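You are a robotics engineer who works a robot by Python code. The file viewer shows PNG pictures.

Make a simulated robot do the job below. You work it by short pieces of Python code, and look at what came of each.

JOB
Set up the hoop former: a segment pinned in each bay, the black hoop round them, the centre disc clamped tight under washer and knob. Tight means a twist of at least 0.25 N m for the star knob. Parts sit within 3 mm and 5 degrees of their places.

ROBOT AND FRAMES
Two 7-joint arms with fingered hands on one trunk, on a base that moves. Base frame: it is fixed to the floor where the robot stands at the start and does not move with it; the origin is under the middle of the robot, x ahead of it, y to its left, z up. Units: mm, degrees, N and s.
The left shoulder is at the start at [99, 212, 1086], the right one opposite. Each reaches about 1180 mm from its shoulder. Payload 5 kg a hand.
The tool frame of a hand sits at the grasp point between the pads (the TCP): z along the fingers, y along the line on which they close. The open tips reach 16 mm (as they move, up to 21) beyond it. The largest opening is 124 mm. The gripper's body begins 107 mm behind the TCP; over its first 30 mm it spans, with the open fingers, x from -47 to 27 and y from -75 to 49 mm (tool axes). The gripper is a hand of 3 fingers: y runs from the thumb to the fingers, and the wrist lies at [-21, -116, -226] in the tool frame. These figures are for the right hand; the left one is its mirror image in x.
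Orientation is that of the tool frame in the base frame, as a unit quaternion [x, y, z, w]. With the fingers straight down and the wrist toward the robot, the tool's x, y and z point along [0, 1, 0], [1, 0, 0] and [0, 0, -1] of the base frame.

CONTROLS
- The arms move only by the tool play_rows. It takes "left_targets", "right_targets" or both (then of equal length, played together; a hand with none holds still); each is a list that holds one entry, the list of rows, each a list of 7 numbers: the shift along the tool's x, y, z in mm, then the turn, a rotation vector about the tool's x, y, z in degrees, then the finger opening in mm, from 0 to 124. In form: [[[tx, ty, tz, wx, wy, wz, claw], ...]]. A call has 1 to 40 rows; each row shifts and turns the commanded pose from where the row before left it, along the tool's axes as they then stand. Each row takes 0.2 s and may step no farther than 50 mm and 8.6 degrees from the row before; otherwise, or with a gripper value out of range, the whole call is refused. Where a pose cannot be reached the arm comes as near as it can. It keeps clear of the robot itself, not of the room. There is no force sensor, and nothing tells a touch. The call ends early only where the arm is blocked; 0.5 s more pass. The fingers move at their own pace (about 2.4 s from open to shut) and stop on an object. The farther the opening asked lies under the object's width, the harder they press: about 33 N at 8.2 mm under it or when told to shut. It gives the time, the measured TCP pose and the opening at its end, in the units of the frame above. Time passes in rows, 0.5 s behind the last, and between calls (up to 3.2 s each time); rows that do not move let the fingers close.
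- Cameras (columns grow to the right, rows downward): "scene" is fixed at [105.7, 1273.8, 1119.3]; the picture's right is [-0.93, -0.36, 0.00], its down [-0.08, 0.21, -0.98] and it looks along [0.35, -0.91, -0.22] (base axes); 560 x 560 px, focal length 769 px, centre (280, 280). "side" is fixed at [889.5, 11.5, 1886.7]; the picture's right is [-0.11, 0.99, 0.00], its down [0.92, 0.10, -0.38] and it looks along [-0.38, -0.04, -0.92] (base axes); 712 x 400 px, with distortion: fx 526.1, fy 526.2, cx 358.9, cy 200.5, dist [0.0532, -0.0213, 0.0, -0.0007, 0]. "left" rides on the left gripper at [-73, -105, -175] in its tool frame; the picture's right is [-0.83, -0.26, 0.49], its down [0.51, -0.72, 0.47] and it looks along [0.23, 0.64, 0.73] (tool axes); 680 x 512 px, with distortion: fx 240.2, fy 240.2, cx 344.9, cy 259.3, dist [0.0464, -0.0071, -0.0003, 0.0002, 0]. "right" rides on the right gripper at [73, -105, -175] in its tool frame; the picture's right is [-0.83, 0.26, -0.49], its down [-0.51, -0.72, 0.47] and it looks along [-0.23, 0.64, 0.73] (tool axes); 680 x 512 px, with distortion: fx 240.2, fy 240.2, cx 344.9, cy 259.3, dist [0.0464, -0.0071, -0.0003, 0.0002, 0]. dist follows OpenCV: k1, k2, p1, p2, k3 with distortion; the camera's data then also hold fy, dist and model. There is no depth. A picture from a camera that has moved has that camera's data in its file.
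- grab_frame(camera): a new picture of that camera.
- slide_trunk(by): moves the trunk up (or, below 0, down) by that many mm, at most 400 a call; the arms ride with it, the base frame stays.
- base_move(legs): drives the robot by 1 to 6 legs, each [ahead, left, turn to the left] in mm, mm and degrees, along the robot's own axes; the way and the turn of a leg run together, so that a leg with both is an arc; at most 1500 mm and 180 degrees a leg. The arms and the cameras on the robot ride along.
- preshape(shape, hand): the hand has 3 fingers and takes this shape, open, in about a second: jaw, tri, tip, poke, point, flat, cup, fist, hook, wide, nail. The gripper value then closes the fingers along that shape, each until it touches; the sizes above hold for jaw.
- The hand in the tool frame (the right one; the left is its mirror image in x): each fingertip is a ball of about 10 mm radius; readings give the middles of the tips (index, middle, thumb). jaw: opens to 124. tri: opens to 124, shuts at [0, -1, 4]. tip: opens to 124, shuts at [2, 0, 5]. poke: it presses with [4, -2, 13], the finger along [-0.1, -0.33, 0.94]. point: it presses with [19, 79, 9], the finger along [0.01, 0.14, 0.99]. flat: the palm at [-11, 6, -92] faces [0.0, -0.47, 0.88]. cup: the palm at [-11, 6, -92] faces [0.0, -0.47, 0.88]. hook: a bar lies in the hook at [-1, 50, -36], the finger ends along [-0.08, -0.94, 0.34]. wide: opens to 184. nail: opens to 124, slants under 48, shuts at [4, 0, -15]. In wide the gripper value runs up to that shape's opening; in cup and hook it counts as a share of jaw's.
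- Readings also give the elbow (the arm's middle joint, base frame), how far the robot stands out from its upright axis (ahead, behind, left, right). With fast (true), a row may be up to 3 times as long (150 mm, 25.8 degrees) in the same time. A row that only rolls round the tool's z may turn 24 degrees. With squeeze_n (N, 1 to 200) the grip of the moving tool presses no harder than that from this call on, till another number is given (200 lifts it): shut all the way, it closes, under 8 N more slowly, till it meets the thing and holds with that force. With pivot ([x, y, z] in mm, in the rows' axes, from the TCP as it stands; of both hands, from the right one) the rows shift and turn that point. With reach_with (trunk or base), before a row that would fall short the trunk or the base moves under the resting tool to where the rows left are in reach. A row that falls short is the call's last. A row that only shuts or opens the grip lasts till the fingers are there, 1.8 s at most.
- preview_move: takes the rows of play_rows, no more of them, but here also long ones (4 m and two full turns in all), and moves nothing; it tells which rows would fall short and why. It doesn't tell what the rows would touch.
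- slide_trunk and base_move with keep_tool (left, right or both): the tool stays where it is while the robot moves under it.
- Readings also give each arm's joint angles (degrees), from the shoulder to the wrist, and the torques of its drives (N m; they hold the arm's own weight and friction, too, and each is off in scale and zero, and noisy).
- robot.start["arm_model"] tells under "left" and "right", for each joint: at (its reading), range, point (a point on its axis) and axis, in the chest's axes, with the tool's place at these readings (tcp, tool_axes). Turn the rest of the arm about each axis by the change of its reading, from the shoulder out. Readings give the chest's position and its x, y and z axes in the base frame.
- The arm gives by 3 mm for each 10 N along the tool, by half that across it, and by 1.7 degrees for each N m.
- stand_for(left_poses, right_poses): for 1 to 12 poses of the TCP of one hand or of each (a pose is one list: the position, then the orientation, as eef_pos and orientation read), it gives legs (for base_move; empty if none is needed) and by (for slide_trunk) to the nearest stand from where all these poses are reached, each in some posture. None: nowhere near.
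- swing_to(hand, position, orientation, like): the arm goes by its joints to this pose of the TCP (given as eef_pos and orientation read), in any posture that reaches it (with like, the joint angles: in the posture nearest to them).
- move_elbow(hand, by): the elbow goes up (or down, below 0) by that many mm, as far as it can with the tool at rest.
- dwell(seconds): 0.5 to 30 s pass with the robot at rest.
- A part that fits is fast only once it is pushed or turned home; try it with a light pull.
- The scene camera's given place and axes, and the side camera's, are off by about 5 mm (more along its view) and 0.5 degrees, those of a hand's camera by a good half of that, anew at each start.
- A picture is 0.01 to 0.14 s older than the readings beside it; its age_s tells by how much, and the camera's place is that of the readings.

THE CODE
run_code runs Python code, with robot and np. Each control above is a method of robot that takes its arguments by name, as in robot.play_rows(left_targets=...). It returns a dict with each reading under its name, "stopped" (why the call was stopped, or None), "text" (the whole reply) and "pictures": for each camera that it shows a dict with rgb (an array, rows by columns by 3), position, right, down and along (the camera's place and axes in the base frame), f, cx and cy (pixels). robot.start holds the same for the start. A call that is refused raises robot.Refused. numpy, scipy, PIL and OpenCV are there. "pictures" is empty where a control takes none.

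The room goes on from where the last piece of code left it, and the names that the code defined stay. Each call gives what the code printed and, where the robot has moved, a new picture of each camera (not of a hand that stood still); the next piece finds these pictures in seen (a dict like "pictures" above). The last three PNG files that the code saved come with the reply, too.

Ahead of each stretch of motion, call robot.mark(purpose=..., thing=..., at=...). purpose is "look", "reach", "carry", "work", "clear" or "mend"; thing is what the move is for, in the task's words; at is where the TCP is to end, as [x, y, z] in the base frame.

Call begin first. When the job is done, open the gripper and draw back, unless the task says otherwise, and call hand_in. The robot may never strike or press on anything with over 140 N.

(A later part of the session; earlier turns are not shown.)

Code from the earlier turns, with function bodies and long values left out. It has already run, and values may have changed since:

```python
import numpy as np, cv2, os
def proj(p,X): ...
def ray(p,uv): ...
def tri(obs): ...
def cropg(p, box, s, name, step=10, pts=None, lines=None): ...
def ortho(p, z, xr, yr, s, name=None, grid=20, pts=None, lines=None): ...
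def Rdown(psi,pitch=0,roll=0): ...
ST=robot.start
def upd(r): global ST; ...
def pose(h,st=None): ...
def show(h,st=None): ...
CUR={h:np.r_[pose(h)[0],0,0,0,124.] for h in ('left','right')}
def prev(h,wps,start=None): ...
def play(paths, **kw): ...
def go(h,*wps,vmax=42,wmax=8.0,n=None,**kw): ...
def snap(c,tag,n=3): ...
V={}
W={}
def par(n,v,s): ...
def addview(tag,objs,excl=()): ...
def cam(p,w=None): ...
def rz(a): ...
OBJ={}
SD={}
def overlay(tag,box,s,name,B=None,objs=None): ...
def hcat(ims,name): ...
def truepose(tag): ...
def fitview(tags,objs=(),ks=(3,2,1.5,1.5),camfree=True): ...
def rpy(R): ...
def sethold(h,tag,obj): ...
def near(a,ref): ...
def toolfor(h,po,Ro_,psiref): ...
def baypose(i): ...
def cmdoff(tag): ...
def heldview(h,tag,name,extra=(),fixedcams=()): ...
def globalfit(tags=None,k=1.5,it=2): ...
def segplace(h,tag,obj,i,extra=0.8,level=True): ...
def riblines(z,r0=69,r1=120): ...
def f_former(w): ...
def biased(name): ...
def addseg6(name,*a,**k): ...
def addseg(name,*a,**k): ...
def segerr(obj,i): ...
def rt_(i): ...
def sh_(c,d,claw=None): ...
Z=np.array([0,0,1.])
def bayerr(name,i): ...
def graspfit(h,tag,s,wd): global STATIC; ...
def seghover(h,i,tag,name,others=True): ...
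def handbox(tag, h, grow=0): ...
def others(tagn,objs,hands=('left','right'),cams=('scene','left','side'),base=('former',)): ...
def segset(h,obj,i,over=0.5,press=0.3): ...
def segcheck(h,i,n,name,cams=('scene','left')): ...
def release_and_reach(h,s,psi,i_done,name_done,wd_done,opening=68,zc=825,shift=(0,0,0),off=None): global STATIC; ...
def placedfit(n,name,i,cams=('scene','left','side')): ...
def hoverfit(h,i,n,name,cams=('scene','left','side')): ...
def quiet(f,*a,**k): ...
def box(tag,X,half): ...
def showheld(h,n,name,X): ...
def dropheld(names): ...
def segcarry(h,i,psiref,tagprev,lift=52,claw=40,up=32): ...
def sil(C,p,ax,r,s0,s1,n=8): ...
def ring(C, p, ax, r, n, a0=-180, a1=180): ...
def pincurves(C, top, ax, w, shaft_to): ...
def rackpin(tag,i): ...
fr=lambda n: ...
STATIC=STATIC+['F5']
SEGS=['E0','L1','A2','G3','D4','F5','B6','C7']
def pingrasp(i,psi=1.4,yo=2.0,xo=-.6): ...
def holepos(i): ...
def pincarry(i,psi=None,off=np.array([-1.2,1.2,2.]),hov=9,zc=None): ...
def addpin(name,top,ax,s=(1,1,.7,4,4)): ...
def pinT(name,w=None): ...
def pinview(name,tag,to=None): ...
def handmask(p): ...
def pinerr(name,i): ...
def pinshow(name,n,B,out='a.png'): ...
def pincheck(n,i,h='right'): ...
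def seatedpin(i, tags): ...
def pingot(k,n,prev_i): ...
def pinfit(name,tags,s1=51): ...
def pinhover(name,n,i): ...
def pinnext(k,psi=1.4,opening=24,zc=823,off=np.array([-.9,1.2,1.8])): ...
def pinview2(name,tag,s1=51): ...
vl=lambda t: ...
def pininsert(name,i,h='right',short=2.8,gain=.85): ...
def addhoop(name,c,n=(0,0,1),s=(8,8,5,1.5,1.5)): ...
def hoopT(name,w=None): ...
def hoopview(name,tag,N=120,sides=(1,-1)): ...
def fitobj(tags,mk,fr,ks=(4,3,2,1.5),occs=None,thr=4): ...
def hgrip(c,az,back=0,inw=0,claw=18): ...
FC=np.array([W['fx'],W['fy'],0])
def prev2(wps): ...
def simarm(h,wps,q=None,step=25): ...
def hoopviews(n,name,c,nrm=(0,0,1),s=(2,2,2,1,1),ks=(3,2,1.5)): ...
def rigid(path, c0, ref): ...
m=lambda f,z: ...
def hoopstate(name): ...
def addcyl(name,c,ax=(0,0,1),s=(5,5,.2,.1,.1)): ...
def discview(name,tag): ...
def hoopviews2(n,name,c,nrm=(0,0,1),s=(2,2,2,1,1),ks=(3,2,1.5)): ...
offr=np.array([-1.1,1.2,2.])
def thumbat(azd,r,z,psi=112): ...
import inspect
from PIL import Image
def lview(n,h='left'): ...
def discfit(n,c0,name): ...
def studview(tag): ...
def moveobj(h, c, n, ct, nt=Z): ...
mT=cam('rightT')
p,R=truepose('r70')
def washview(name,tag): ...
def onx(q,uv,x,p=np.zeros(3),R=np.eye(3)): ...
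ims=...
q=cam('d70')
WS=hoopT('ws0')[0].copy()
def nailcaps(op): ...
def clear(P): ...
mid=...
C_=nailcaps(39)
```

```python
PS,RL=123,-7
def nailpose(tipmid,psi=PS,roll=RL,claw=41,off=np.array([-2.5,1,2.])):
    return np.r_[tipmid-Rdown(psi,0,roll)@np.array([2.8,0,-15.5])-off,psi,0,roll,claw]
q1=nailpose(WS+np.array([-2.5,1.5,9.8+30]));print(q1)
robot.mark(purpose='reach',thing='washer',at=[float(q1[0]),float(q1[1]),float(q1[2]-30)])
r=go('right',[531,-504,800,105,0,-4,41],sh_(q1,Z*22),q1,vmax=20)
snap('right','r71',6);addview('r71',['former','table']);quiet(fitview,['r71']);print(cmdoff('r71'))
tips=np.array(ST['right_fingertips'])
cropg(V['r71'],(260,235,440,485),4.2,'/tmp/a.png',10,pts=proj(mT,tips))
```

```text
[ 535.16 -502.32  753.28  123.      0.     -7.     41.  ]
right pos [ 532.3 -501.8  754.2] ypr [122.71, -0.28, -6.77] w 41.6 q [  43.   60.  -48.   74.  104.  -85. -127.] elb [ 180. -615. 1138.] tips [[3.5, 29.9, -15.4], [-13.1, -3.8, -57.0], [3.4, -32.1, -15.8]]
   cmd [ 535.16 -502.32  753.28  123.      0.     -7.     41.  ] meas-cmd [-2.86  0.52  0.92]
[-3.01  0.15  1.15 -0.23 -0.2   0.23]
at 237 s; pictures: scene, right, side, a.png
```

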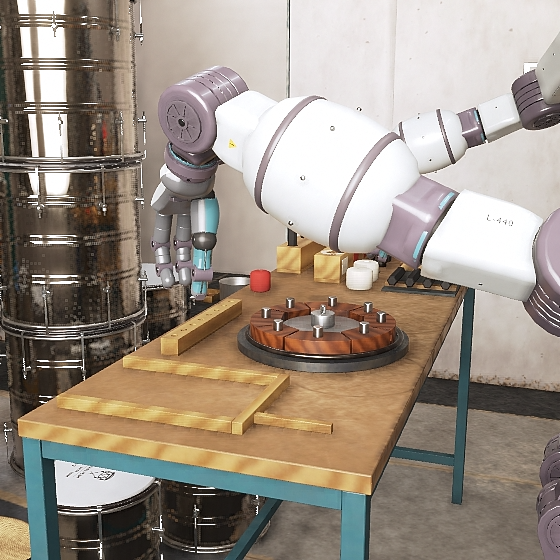

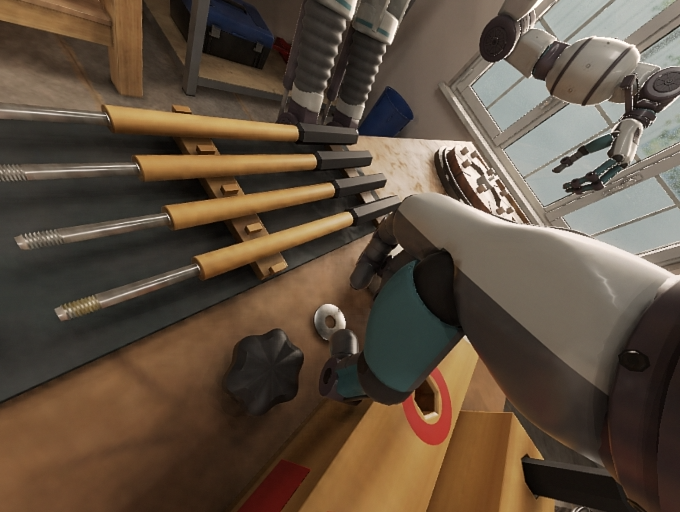

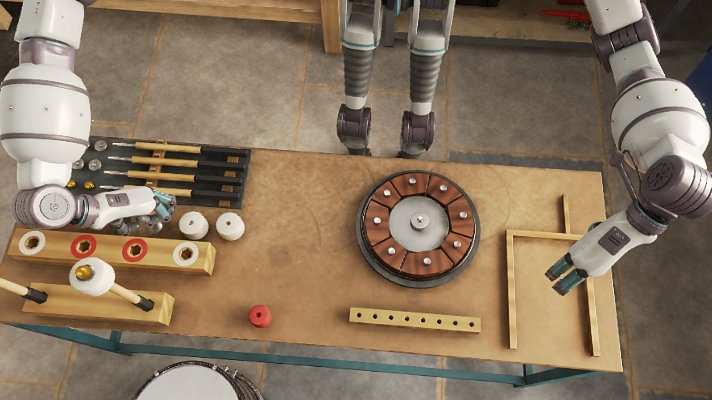

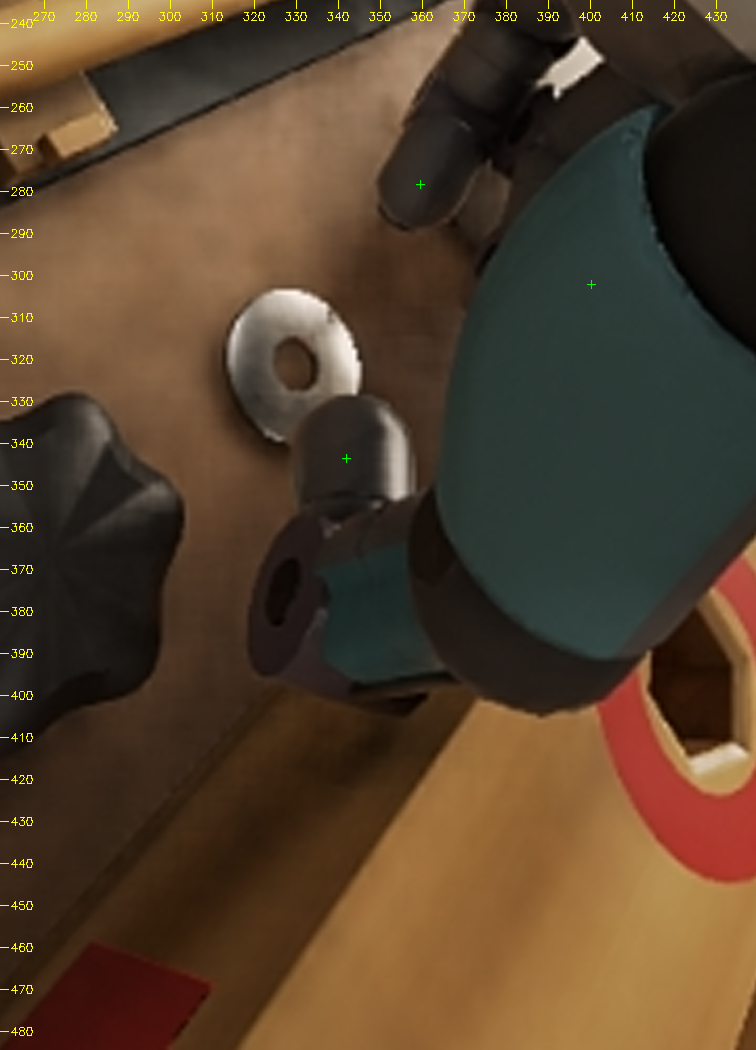

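```python
V['r71']['excl']=[np.array([(329,337),(336,328),(350,326),(365,340),(365,420),(316,400),(318,365),(328,355)],np.float32)]
addcyl('ws1',[531.2,-505.4,W['zt']+.3],s=(3,3,.3,.05,.05))
B=fitobj(['r71'],lambda t:washview('ws1',t),lambda k:k.startswith('ws1.'),ks=(2.5,2,1.2))
print(hoopT('ws1')[0])
B=fitobj(['r71','r69','r70','d69','d64'],lambda t:washview('ws0',t),lambda k:k.startswith('ws0.') or k in('wR','wh','wr'),ks=(2.5,2,1.2))
print(hoopT('ws0')[0],W['wR'],W['wh'],W['wr'])
# knob: star outline r=kR+kA*cos6(a-t), top at kh over the base, rim thickness kt
def knobview(name,tag,hub=False):
    nm=f'{name}@{tag}';C=cam(tag)['position']
    def star(w,a,h):
        c,n=hoopT(name,w);u=np.array([1,0,0.])-n*n[0];u/=np.linalg.norm(u);v=np.cross(n,u);t=np.radians(w[name+'.t'])
        r=w['kR']+w['kA']*np.cos(6*a);dr=-6*w['kA']*np.sin(6*a);e=np.cos(a+t)[:,None]*u+np.sin(a+t)[:,None]*v;g=-np.sin(a+t)[:,None]*u+np.cos(a+t)[:,None]*v
        T=dr[:,None]*e+r[:,None]*g;T/=np.linalg.norm(T,axis=1)[:,None];return c+n*h+r[:,None]*e,T,np.cross(T,n)
    a=np.linspace(0,2*np.pi,90,endpoint=False);X,T,N=star(W,a,W['kh']);fac=np.sum(N*(X-C),1)/np.linalg.norm(X-C,axis=1);far=fac>0.03;nr=fac<-0.03
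    def f(w): return [star(w,a[far],w['kh'])[:2],star(w,a[nr],w['kh']-w['kt'])[:2]]
    OBJ[nm]=dict(f=f,occ=lambda w:[],names=[f'{name}.{i}' for i in range(5)]+[name+'.t','kR','kA','kh','kt']);return nm
par('kR',22.5,1.5);par('kA',2,1);par('kh',23,4);par('kt',9,4)
addcyl('kn0',[529,-580,W['zt']],s=(3,3,.05,.05,.05));par('kn0.t',12,8)
V['r69']['excl']=[np.array([(299,415),(305,398),(330,380),(340,425),(322,435),(302,431)],np.float32)]
V['r70']['excl']=[np.array([(315,385),(330,360),(370,400),(358,412),(338,408),(317,401)],np.float32)]
KT=['r71','r69','r70','d64']
B=fitobj(KT,lambda t:knobview('kn0',t),lambda k:k.startswith('kn0.') or k in('kR','kA','kh','kt'),ks=(4,3,2,1.5))
print(hoopT('kn0')[0],[(k,round(W[k],2),round(SD.get(k,9),2)) for k in('kn0.t','kR','kA','kh','kt')])
hcat([overlay('r71',(215,295,355,420),4.5,None,objs=[knobview('kn0','r71'),washview('ws0','r71')]),overlay('r70',(275,345,365,470),4.5,None,objs=[knobview('kn0','r70')])],'/tmp/a.png')
p,R=truepose('r71');tw=p+tips@R.T;print(tw,(tw[0]+tw[2])/2)
a=ortho(cam('r71'),731,(500,620),(-630,-470),5,None,20);b=ortho(cam('r71'),786.5,(500,620),(-630,-470),5,None,20);Image.fromarray(np.vstack([a,b])).save('/tmp/b.png')
```

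```text
[('r71', 41, 0.11)]
[ 531.67 -504.33  730.84]
[('r71', 41, 0.25), ('r69', 50, 0.28), ('r70', 49, 0.29), ('d69', 51, 0.37), ('d64', 52, 0.35)]
[ 531.19 -505.25  731.49] 16.516861502541854 2.0968078944558375 6.45169916944813
[('r71', 79, 0.28), ('r69', 60, 0.27), ('r70', 61, 0.48), ('d64', 84, 0.17)]
[ 529.08 -580.01  730.52] [('kn0.t', np.float64(14.02), np.float64(0.31)), ('kR', np.float64(23.1), np.float64(0.1)), ('kA', np.float64(1.98), np.float64(0.06)), ('kh', np.float64(25.73), np.float64(0.33)), ('kt', np.float64(11.63), np.float64(0.67))]
[[ 511.54 -479.94  769.41]
 [ 539.6  -502.13  812.56]
 [ 545.15 -532.04  769.6 ]] [ 528.34 -505.99  769.5 ]
at 237 s; pictures: a.png, b.png
```

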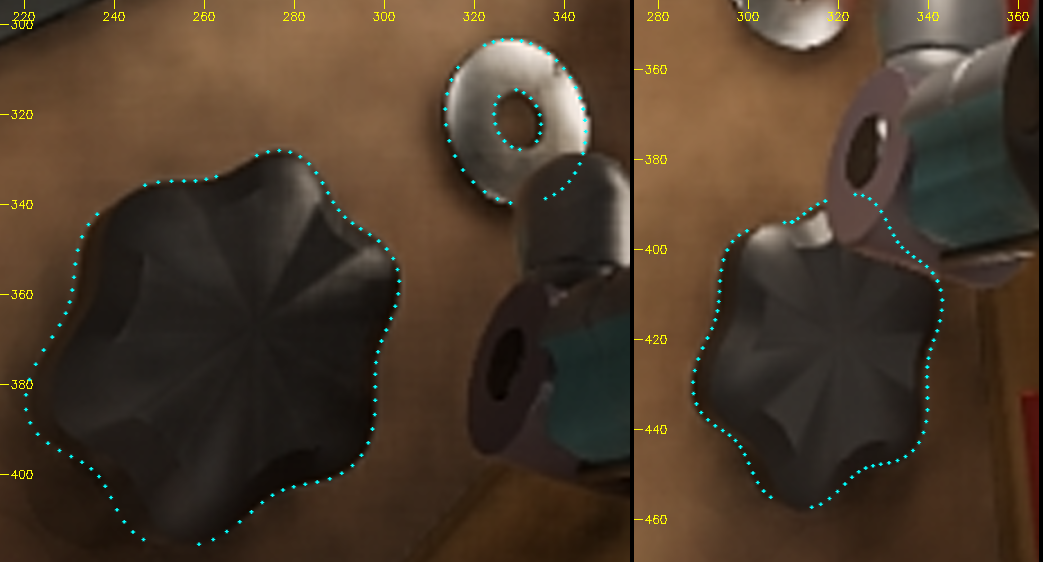

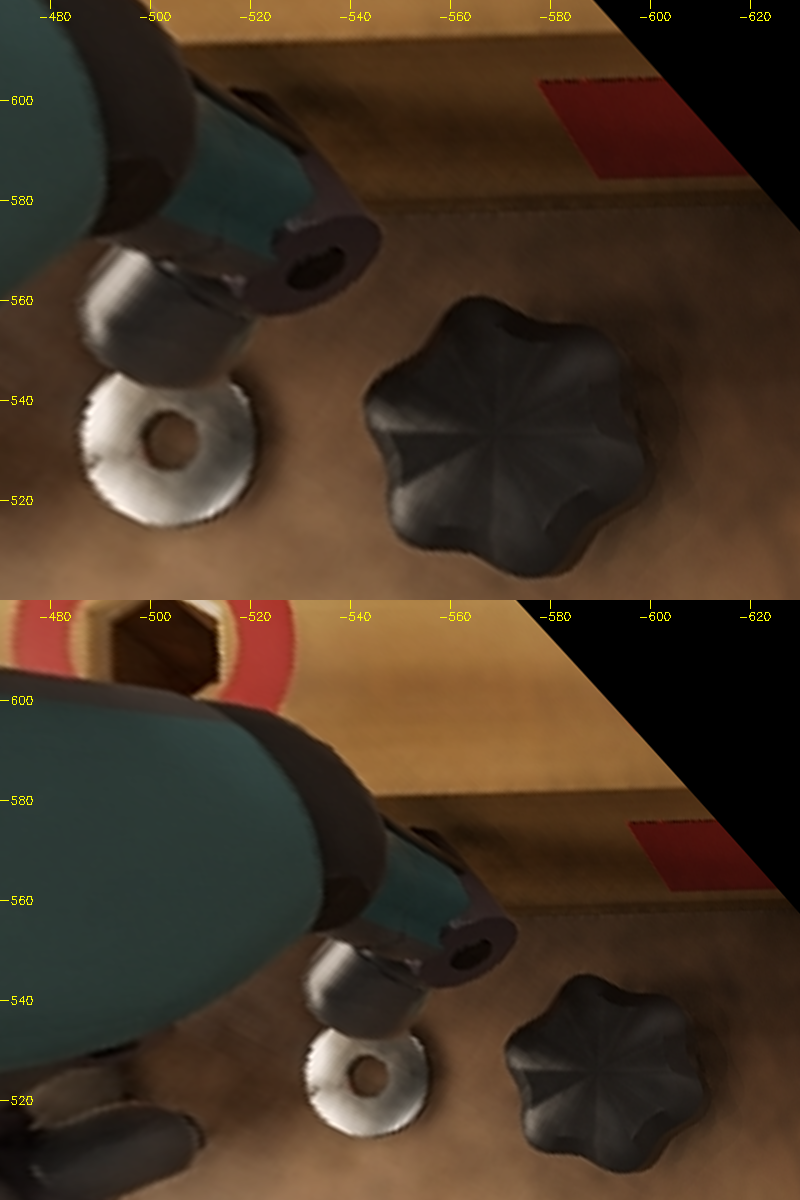

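```python
def nailfix(tag,target,psi,roll):
    p,R=truepose(tag);tp=V[tag]['tips'];m=(tp[0]+tp[2])/2;o=cmdoff(tag)
    Rn=Rdown(psi+o[3],0,roll+o[5]);return np.r_[target-Rn@m-o[:3],psi,-o[4],roll,V[tag]['cmd'][6]]
tgt=np.r_[hoopT('ws1')[0][:2]+[-.5,-.3],W['zt']+10.3+4]
q2=nailfix('r71',tgt,119.3,-5);print(q2)
r=go('right',q2,n=5)
snap('right','r72',6);addview('r72',['former','table']);quiet(fitview,['r72']);print(cmdoff('r72'))
tips=np.array(ST['right_fingertips']);V['r72']['excl']=V['r71']['excl']+[np.array([(348,270),(360,255),(380,265),(372,290),(350,291)],np.float32)]
addcyl('ws2',[531.6,-504.4,W['zt']+.3],s=(3,3,.3,.05,.05))
B=fitobj(['r72'],lambda t:washview('ws2',t),lambda k:k.startswith('ws2.'),ks=(2.5,2,1.2))
p,R=truepose('r72');tw=p+tips@R.T;print(hoopT('ws2')[0],tw,(tw[0]+tw[2])/2,R.T@(hoopT('ws2')[0]-p))
overlay('r72',(260,245,420,435),5.5,'/tmp/a.png',objs=[washview('ws2','r72'),knobview('kn0','r72')]);
```

```text
[ 537.78 -501.52  728.41  119.3     0.2    -5.     41.  ]
right pos [ 534.9 -502.4  729.2] ypr [119.21, 0.05, -5.2] w 41.6 q [  43.   58.  -48.   70.  103.  -83. -125.] elb [ 183. -606. 1125.] tips [[3.5, 29.9, -15.4], [-13.1, -3.8, -57.0], [3.4, -32.1, -15.8]]
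   cmd [ 537.78 -501.52  728.41  119.3     0.2    -5.     41.  ] meas-cmd [-2.88 -0.88  0.79]
[-3.18 -0.33  0.95 -0.02 -0.25 -0.16]
[('r72', 34, 0.17)]
[ 531.72 -505.21  730.8 ] [[ 515.74 -478.16  744.41]
 [ 543.39 -501.33  787.3 ]
 [ 546.11 -532.21  744.76]] [ 530.93 -505.18  744.58] [ 4.02 -1.52 -1.81]
at 238 s; pictures: scene, right, side, a.png
```

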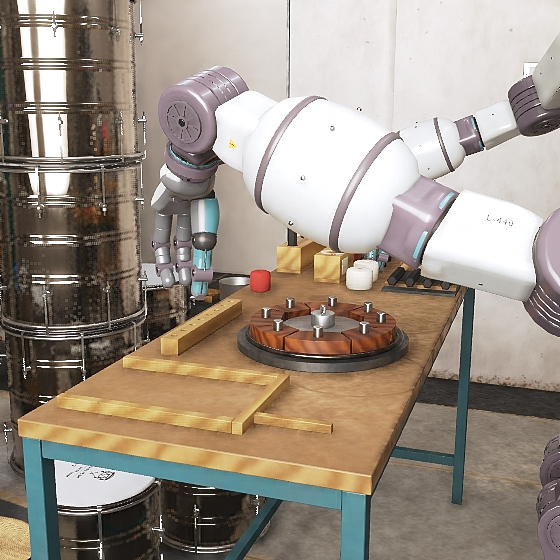

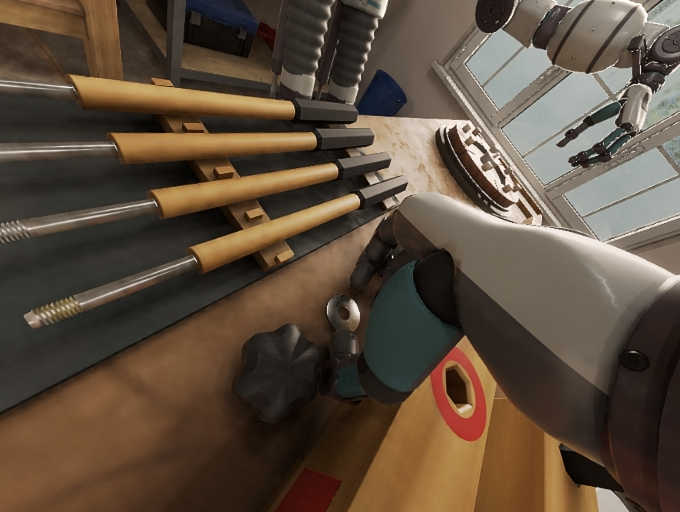

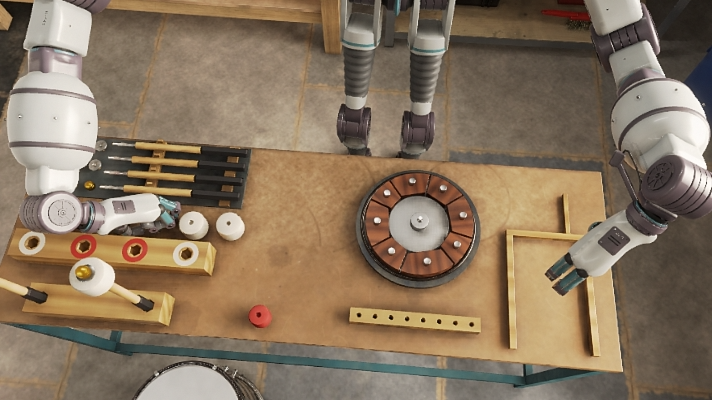

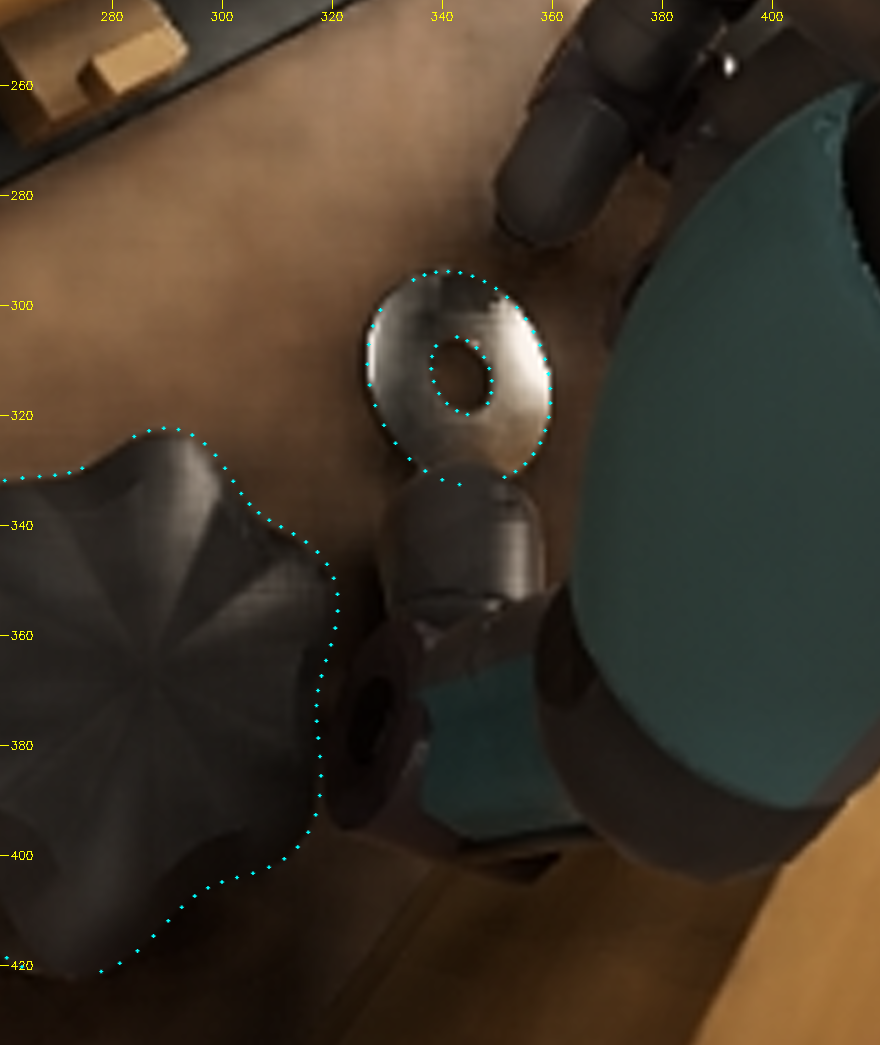

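```python
r=go('right',sh_(CUR['right'],np.array([.2,.1,-5.2])),n=2)
lag=pose('right')[0][2]-CUR['right'][2];tp=np.array(ST['right_fingertips'])
print(lag,np.abs(tp-tips).max())
if lag<1.3 and np.abs(tp-tips).max()<0.8:
    r=go('right',sh_(CUR['right'],-Z*1.3),n=2)
robot.mark(purpose='reach',thing='washer',at=[float(x) for x in CUR['right'][:3]])
r=play({'right':np.array([sh_(CUR['right'],0,0)])},squeeze_n=5)
snap('right','r73',4);addview('r73',['former','table'])
cropg(V['r73'],(290,250,410,410),6,'/tmp/a.png',10,pts=proj(mT,np.array(ST['right_fingertips'])));
```

```text
right pos [ 536.8 -502.4  725.1] ypr [119.36, -0.05, -5.23] w 41.5 q [  43.   58.  -48.   70.  103.  -83. -125.] elb [ 184. -602. 1125.] tips [[3.5, 29.3, -14.7], [-13.1, -3.8, -57.0], [3.4, -32.1, -15.8]]
   cmd [ 537.98 -501.42  723.21  119.3     0.2    -5.     41.  ] meas-cmd [-1.18 -0.98  1.89]
1.8862617864973572 0.7000000000000011
right pos [ 536.8 -502.2  725. ] ypr [119.21, 0.05, -5.2] w 26.3 q [  43.   58.  -48.   70.  103.  -83. -125.] elb [ 184. -602. 1125.] tips [[5.4, 21.5, -15.4], [-12.7, -5.3, -63.7], [3.2, -24.7, -16.6]]
   cmd [ 537.98 -501.42  723.21  119.3     0.2    -5.      0.  ] meas-cmd [-1.18 -0.78  1.79]
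at 241 s; pictures: scene, right, side, a.png
```

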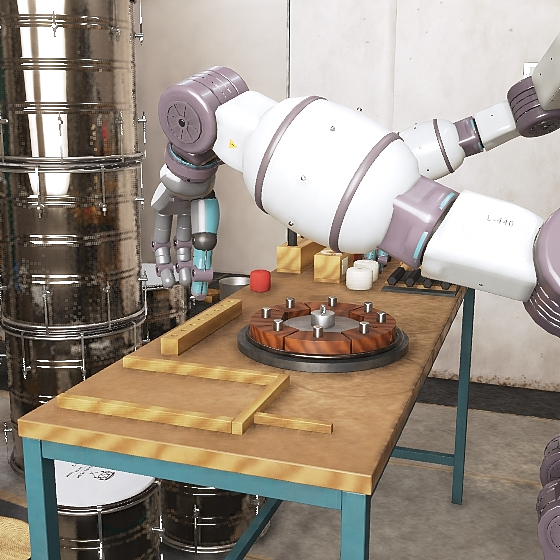

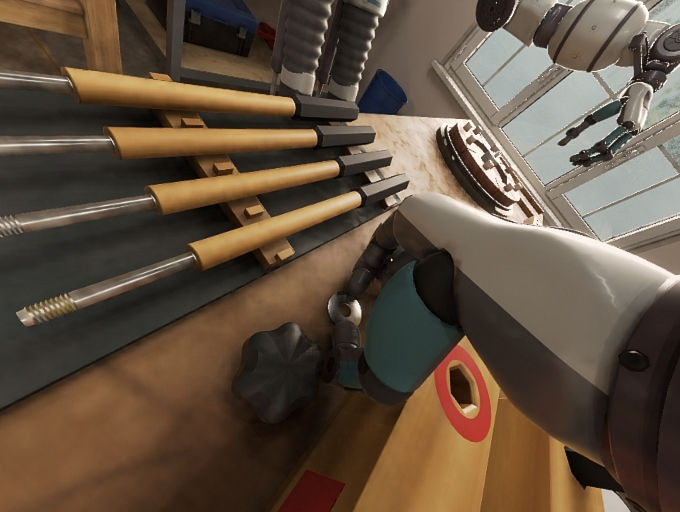

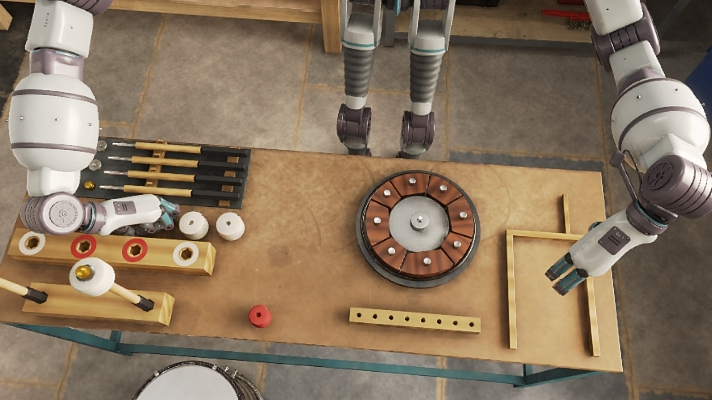

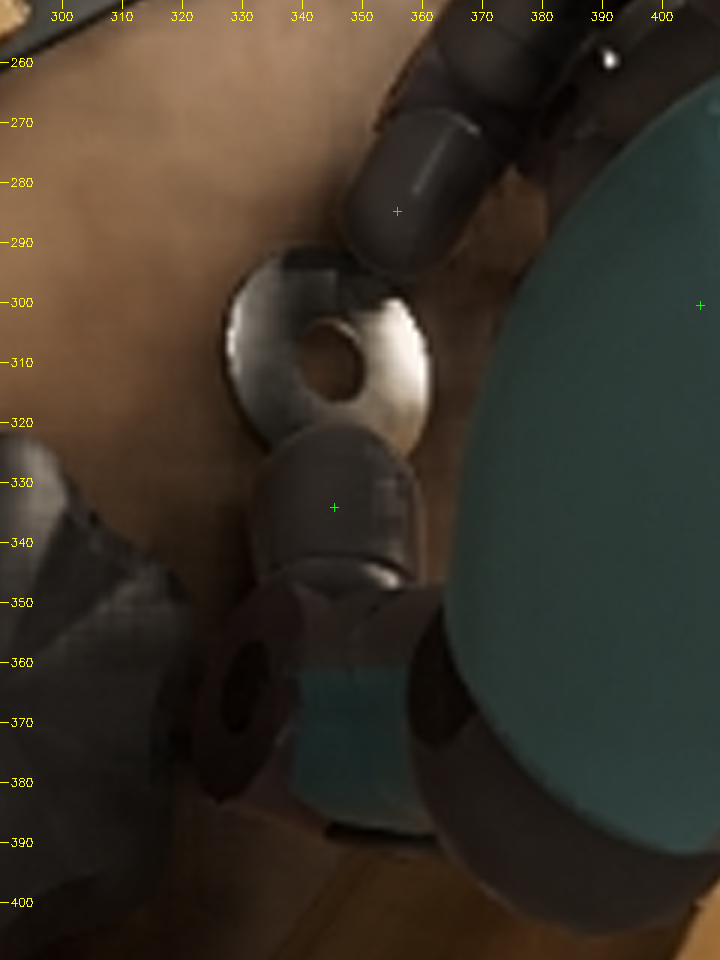

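```python
robot.mark(purpose='carry',thing='washer',at=[float(FC[0]),float(FC[1]),785.])
c0=CUR['right'].copy()
r=play({'right':np.array([sh_(c0,np.array([-.2*k,.1*k,8*k-4])) for k in range(1,9)])})
snap('right','r74',4);addview('r74',['former','table'])
cropg(V['r74'],(290,250,410,410),6,'/tmp/a.png',10,pts=proj(mT,np.array(ST['right_fingertips'])));
```

```text
right pos [ 534.9 -499.9  784.9] ypr [119.21, 0.08, -5.31] w 25.6 q [  44.   63.  -48.   77.  106.  -85. -121.] elb [ 172. -624. 1154.] tips [[5.4, 21.5, -15.4], [-13.0, -3.9, -67.9], [3.2, -24.7, -16.6]]
   cmd [ 536.38 -500.62  783.21  119.3     0.2    -5.      0.  ] meas-cmd [-1.48  0.72  1.69]
at 243 s; pictures: scene, right, side, a.png
```

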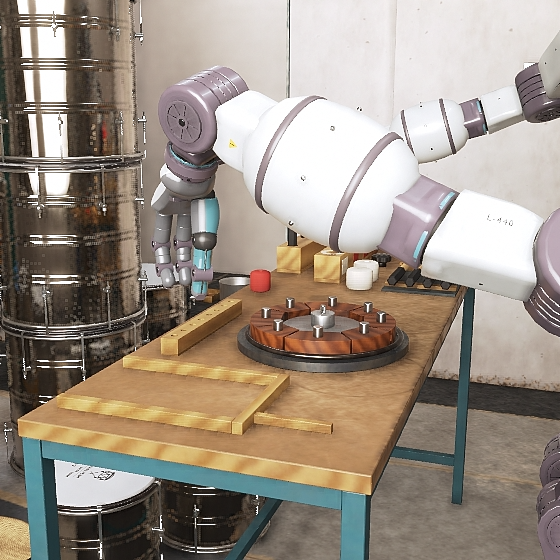

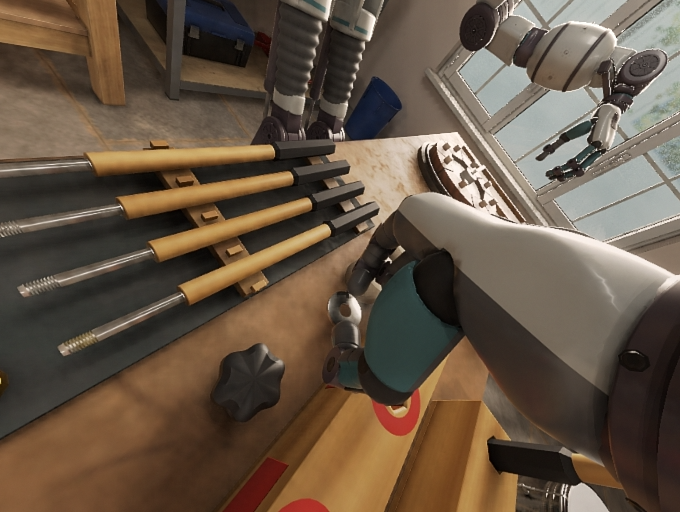

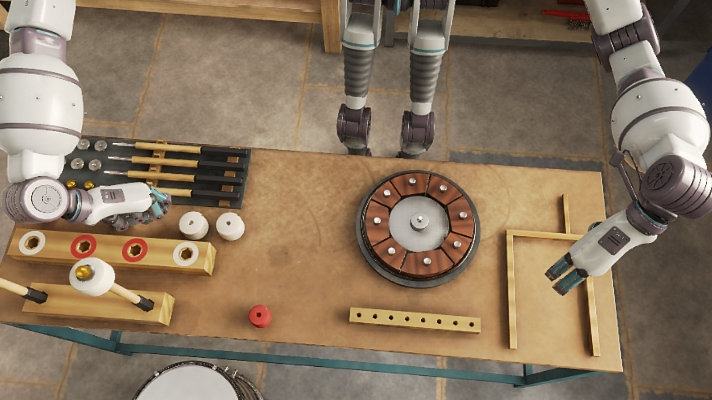

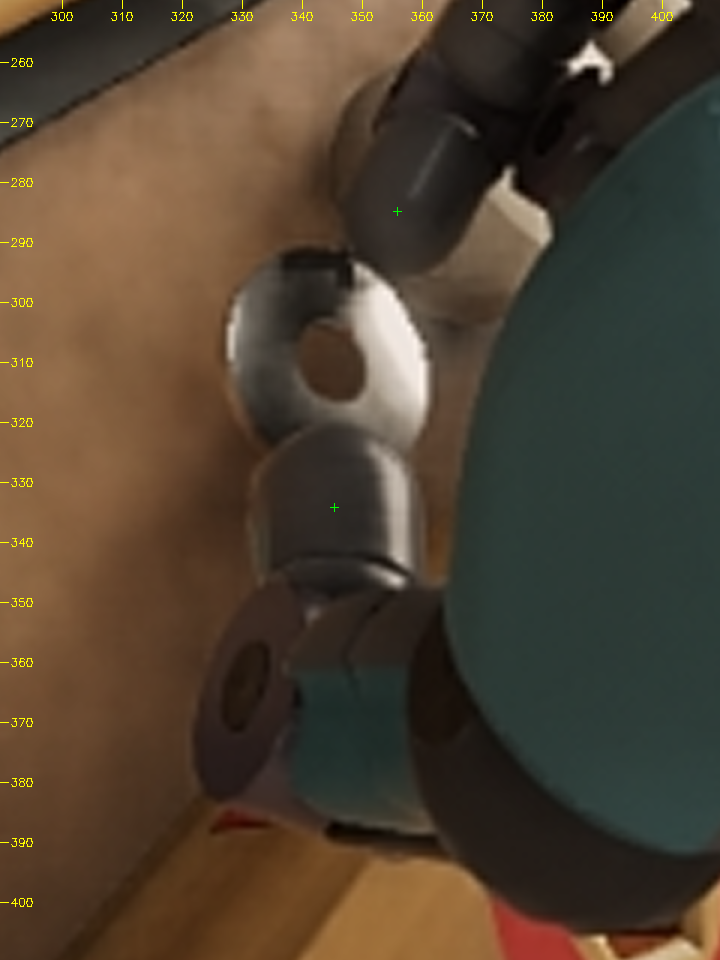

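```python
EXN=[np.array([(331,329),(338,321),(346,318),(356,322),(363,335),(365,400),(319,390),(322,355),(330,346)],np.float32),np.array([(345,282),(355,262),(378,268),(368,292),(359,297),(349,294)],np.float32)]
for t in ('r73','r74'): quiet(fitview,[t]);V[t]['excl']=EXN
addcyl('ws3',[531.6,-505,W['zt']+.3],s=(3,3,.3,.05,.05))
B=fitobj(['r73'],lambda t:washview('ws3',t),lambda k:k.startswith('ws3.'),ks=(2.5,2,1.2))
p,R=truepose('r73');c,n=hoopT('ws3');wT=R.T@(c-p);wN=R.T@n;print(c,wT,wN)
p,R=truepose('r74');addcyl('ws4',p+R@wT,R@wN,s=(1,1,.7,3,3))
B=fitobj(['r74'],lambda t:washview('ws4',t),lambda k:k.startswith('ws4.'),ks=(2,1.2))
c,n=hoopT('ws4');print(R.T@(c-p),np.degrees(n[:2]))
Rw=Rdown(60,0.2,-5);hv=np.r_[FC+Z*809-Rw@wT-offr,60,.2,-5,0];print(hv)
wps=[sh_(CUR['right'],np.array([-6,18,35])),[500,-330,860,103,.2,-5,0],[472,-30,842,67,.2,-5,0],hv]
print(prev('right',wps)['text'])
r=go('right',*wps,vmax=36)
```

```text
[('r73', 25, 0.23)]
[ 530.9  -504.33  730.82] [ 5.04 -0.25 -5.24] [-0.09  0.   -1.  ]
[('r74', 24, 0.14)]
[ 4.97 -0.21 -5.33] [-0.43 -1.17]
[475.71  95.85 802.21  60.     0.2   -5.     0.  ]
every row is in reach
right fingertips at the last pose, as now bent (base frame): [[481.0, 119.0, 818.0], [479.0, 90.0, 872.0], [459.0, 77.0, 819.0]]
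right pos [474.7  95.5 804.2] ypr [60.06, 0.11, -4.9] w 25.4 q [ 37.  26. -59. 116.  26. -68.   4.] elb [ 221. -394.  949.] tips [[5.4, 21.5, -15.4], [-13.0, -3.9, -67.9], [3.2, -24.7, -16.6]]
   cmd [475.71  95.85 802.21  60.     0.2   -5.     0.  ] meas-cmd [-1.01 -0.35  1.99]
at 247 s; pictures: scene, right, side
```

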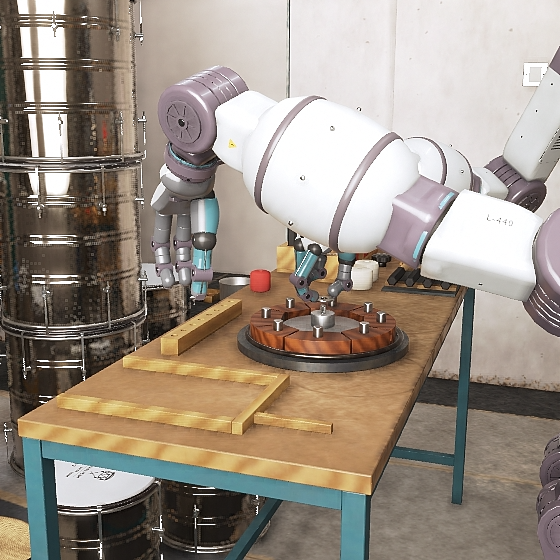

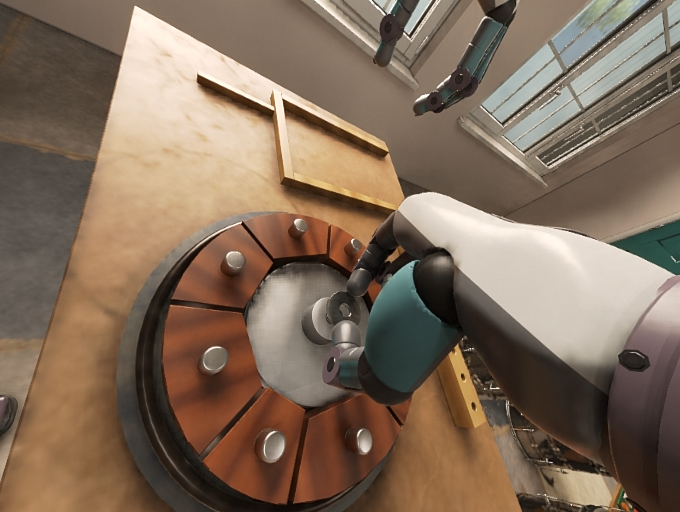

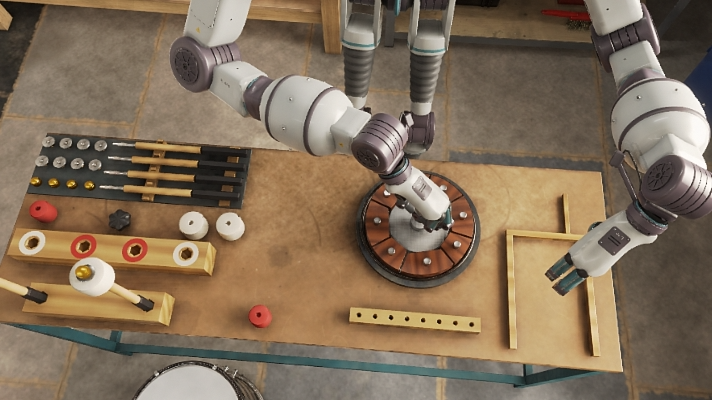

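```python
def allviews(n):
    tags=[]
    for h in ('right','left'):
        t=h+n;snap(h,t,5);addview(t,STATIC);V[t]['excl']=handbox(t,'left' if h=='right' else 'right');tags.append(t)
    tg=others(n,SEGS,cams=('scene','side'));quiet(fitview,tags+tg);print('right off',cmdoff(tags[0]));return tags+tg
T=allviews('75')
t=T[0];p,R=truepose(t);print('washer by hand pose',p+R@wT-FC)
ex=V[t]['excl'];V[t]['excl']=ex+EXN
addcyl('ws5',p+R@wT,R@wN,s=(.7,.7,.5,2,2))
B=fitobj([t],lambda t:washview('ws5',t),lambda k:k.startswith('ws5.'),ks=(1.5,1.2));V[t]['excl']=ex
c,n=hoopT('ws5');print(c-FC,R.T@(c-p),np.degrees(n[:2]))
W['st.x'],W['st.y'],W['st.z'],W['st.r']=FC[0],FC[1],800,4.2
def boxat(t,X,hw):
    u,v=proj(cam(t),X)[0];return (int(u-hw),int(v-hw),int(u+hw),int(v+hw))
ims=[]
for t,hw in ((T[0],40),(T[1],25),(T[2],25)):
    b=boxat(t,FC+Z*797,hw);ims.append((cropg(V[t],b,250/hw,None,20),overlay(t,b,250/hw,None,objs=[washview('ws5',t),studview(t),discview('dk7',t)])))
Image.fromarray(np.vstack([np.hstack([i[k] for i in ims]) for k in (0,1)])).save('/tmp/a.png')
```

```text
right off [-1.4   1.61  2.54  0.23 -0.15  0.14]
washer by hand pose [ -0.31   0.37 809.56]
[('right75', 26, 0.21)]
[  0.11   0.16 809.65] [ 4.56 -0.22 -5.29] [ 0.56 -0.35]
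at 247 s; pictures: a.png
```

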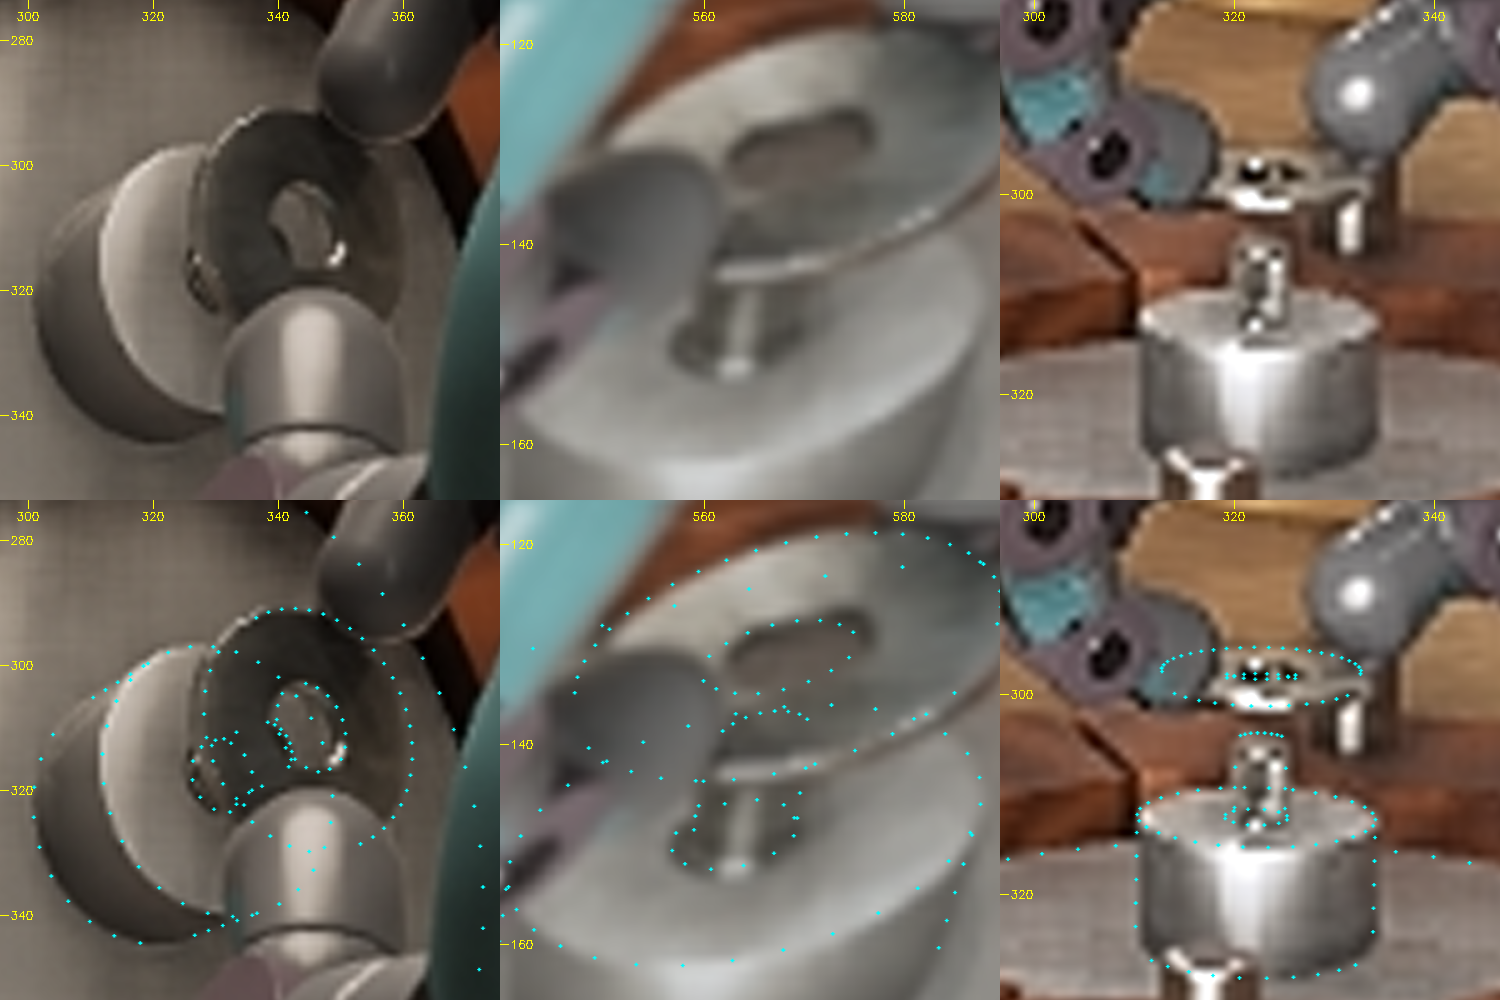

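```python
V[T[1]]['excl']=V[T[1]]['excl']+[np.array([(535,130),(560,128),(564,135),(561,146),(535,155)],np.float32)]
V[T[0]]['excl']=ex+EXN
addcyl('ws6',p+R@wT,R@wN,s=(1,1,1,2,2))
B=fitobj(T[:2],lambda t:washview('ws6',t),lambda k:k.startswith('ws6.'),ks=(2.5,1.5,1.2));V[T[0]]['excl']=ex
c,n=hoopT('ws6');print(c-FC,np.degrees(n[:2]))
d=np.r_[np.clip((FC-c)[:2],-1,1),786.2-c[2]];print(d)
q0=CUR['right'].copy();robot.mark(purpose='carry',thing='washer',at=[float(x) for x in (q0[:3]+d)])
r=go('right',sh_(q0,np.r_[d[:2],-6]),sh_(q0,d),n=7)
T=allviews('76');p,R=truepose(T[0]);print(p+R@wT-FC)
def trio(T,z,objs,name='/tmp/a.png'):
    ims=[]
    for t,hw in ((T[0],45),(T[1],30),(T[2],28)):
        b=boxat(t,FC+Z*z,hw);ims.append((cropg(V[t],b,200/hw,None,20)[:399,:399],overlay(t,b,200/hw,None,objs=objs(t))[:399,:399]))
    Image.fromarray(np.vstack([np.hstack([i[k] for i in ims]) for k in (0,1)])).save(name)
addcyl('ws7',FC+Z*786.2)
trio(T,790,lambda t:[washview('ws7',t),studview(t)])
```

```text
[('right75', 26, 0.26)]
[  0.11   0.12 809.68] [ 0.49 -0.33]
[ -0.11  -0.12 -23.48]
right pos [475.4  96.  782.7] ypr [59.7, 0.1, -4.9] w 26.2 q [ 35.  26. -59. 114.  25. -65.   4.] elb [ 213. -391.  946.] tips [[5.4, 21.5, -15.4], [-13.0, -3.3, -68.9], [3.2, -24.7, -16.6]]
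   cmd [475.59  95.73 778.73  60.     0.2   -5.     0.  ] meas-cmd [-0.19  0.27  3.97]
right off [-0.81  2.06  3.5  -0.3  -0.21  0.18]
[  0.19   0.73 787.03]
at 249 s; pictures: scene, right, side, a.png
```

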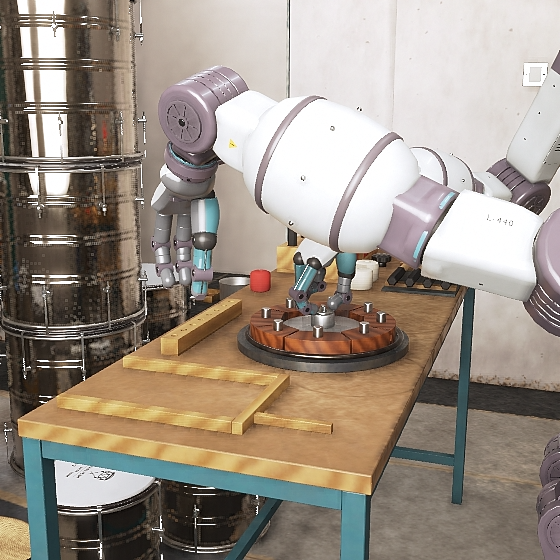

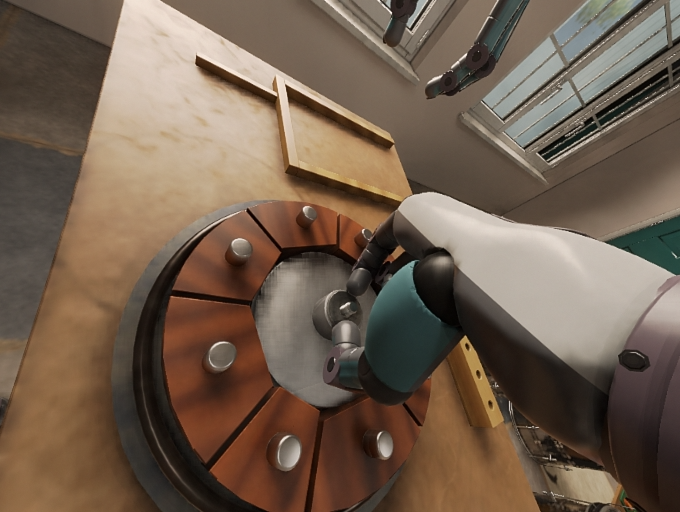

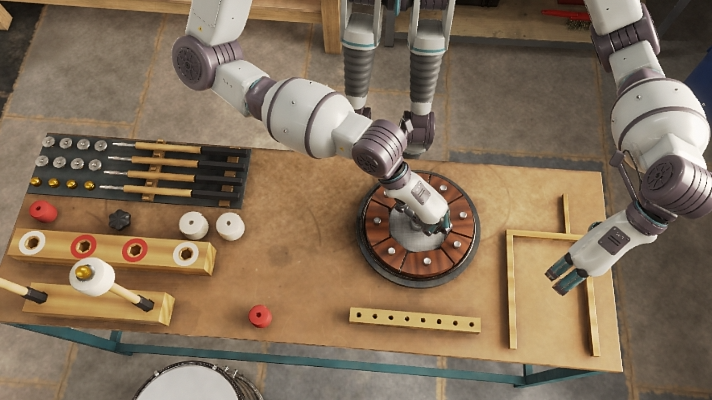

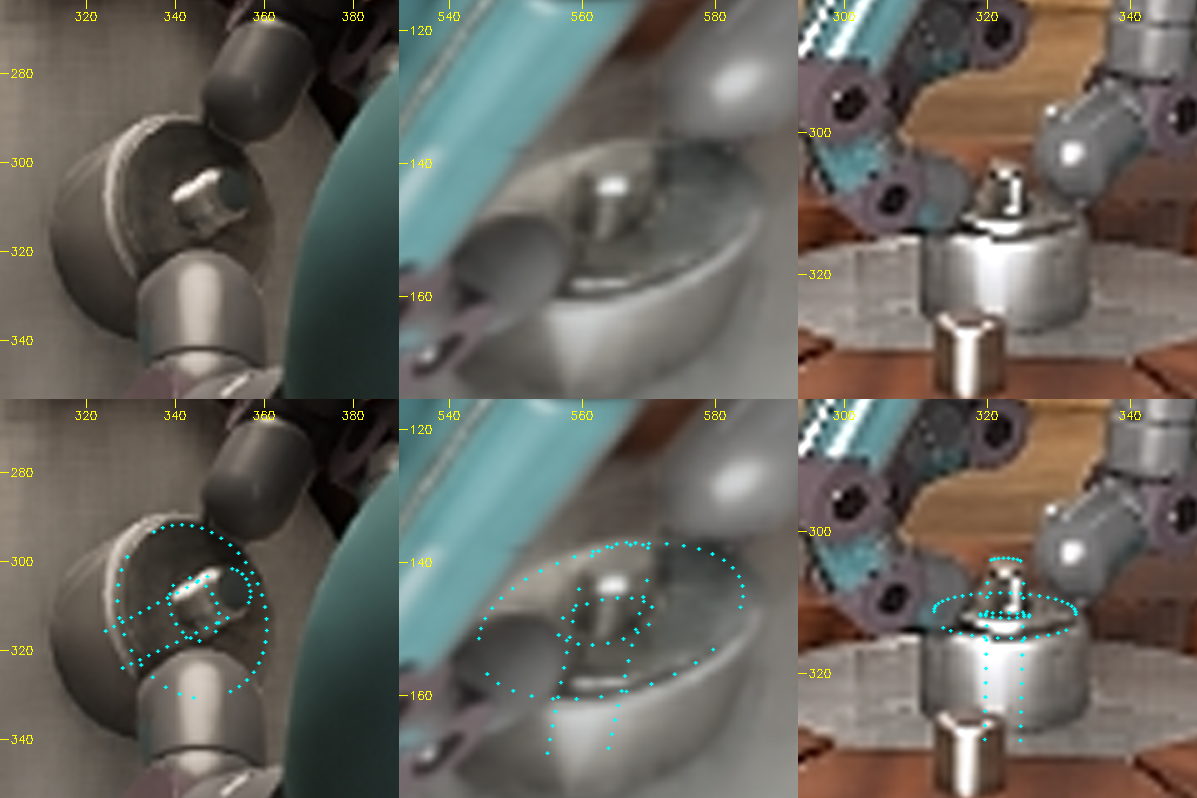

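```python
c0=CUR['right'].copy()
robot.mark(purpose='clear',thing='washer',at=[float(c0[0]),float(c0[1]),float(c0[2]+40)])
r=play({'right':np.array([sh_(c0,Z*1.0,33),sh_(c0,Z*1.5,42),sh_(c0,Z*1.5,42),sh_(c0,Z*8,42),sh_(c0,Z*25,42)])},squeeze_n=30)
snap('scene','s77',3);cropg(V['s77'],(295,280,350,335),10,'/tmp/a.png',10)
kh=np.array([532,-578,822,74,0,0,124.])
robot.mark(purpose='reach',thing='star knob',at=[529.,-580.,754.])
r=go('right',[474,60,845,61,0,-4,50],[505,-330,870,68,0,-1,100],kh,vmax=44)
r=upd(robot.preshape(shape='tri',hand='right'));CUR['right'][6]=124;show('right')
```

```text
right pos [474.4  96.9 804.2] ypr [59.7, 0.1, -4.9] w 41.1 q [ 37.  26. -59. 116.  26. -68.   6.] elb [ 222. -394.  951.] tips [[3.6, 31.6, -14.5], [-13.1, -4.5, -56.8], [2.6, -31.7, -16.3]]
   cmd [475.59  95.73 803.73  60.     0.2   -5.    42.  ] meas-cmd [-1.19  1.17  0.47]
right pos [ 528.7 -576.4  822.9] ypr [73.68, -0.26, -0.19] w 113.5 q [ 30.  73. -36.  80. 116. -64. -90.] elb [ 106. -663. 1205.] tips [[0.1, 67.1, 3.7], [-13.1, -4.5, -56.8], [-0.3, -72.4, 1.8]]
   cmd [ 532. -578.  822.   74.    0.   -0.  124.] meas-cmd [-3.3  1.6  0.9]
right pos [ 528.9 -576.2  822.9] ypr [73.79, -0.13, -0.1] w 113.6 q [ 30.  73. -36.  80. 116. -64. -89.] elb [ 106. -663. 1205.] tips [[12.0, 67.9, 5.0], [-13.4, 65.3, 5.4], [0.1, -73.7, 1.9]]
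at 256 s; pictures: scene, right, side, a.png
```

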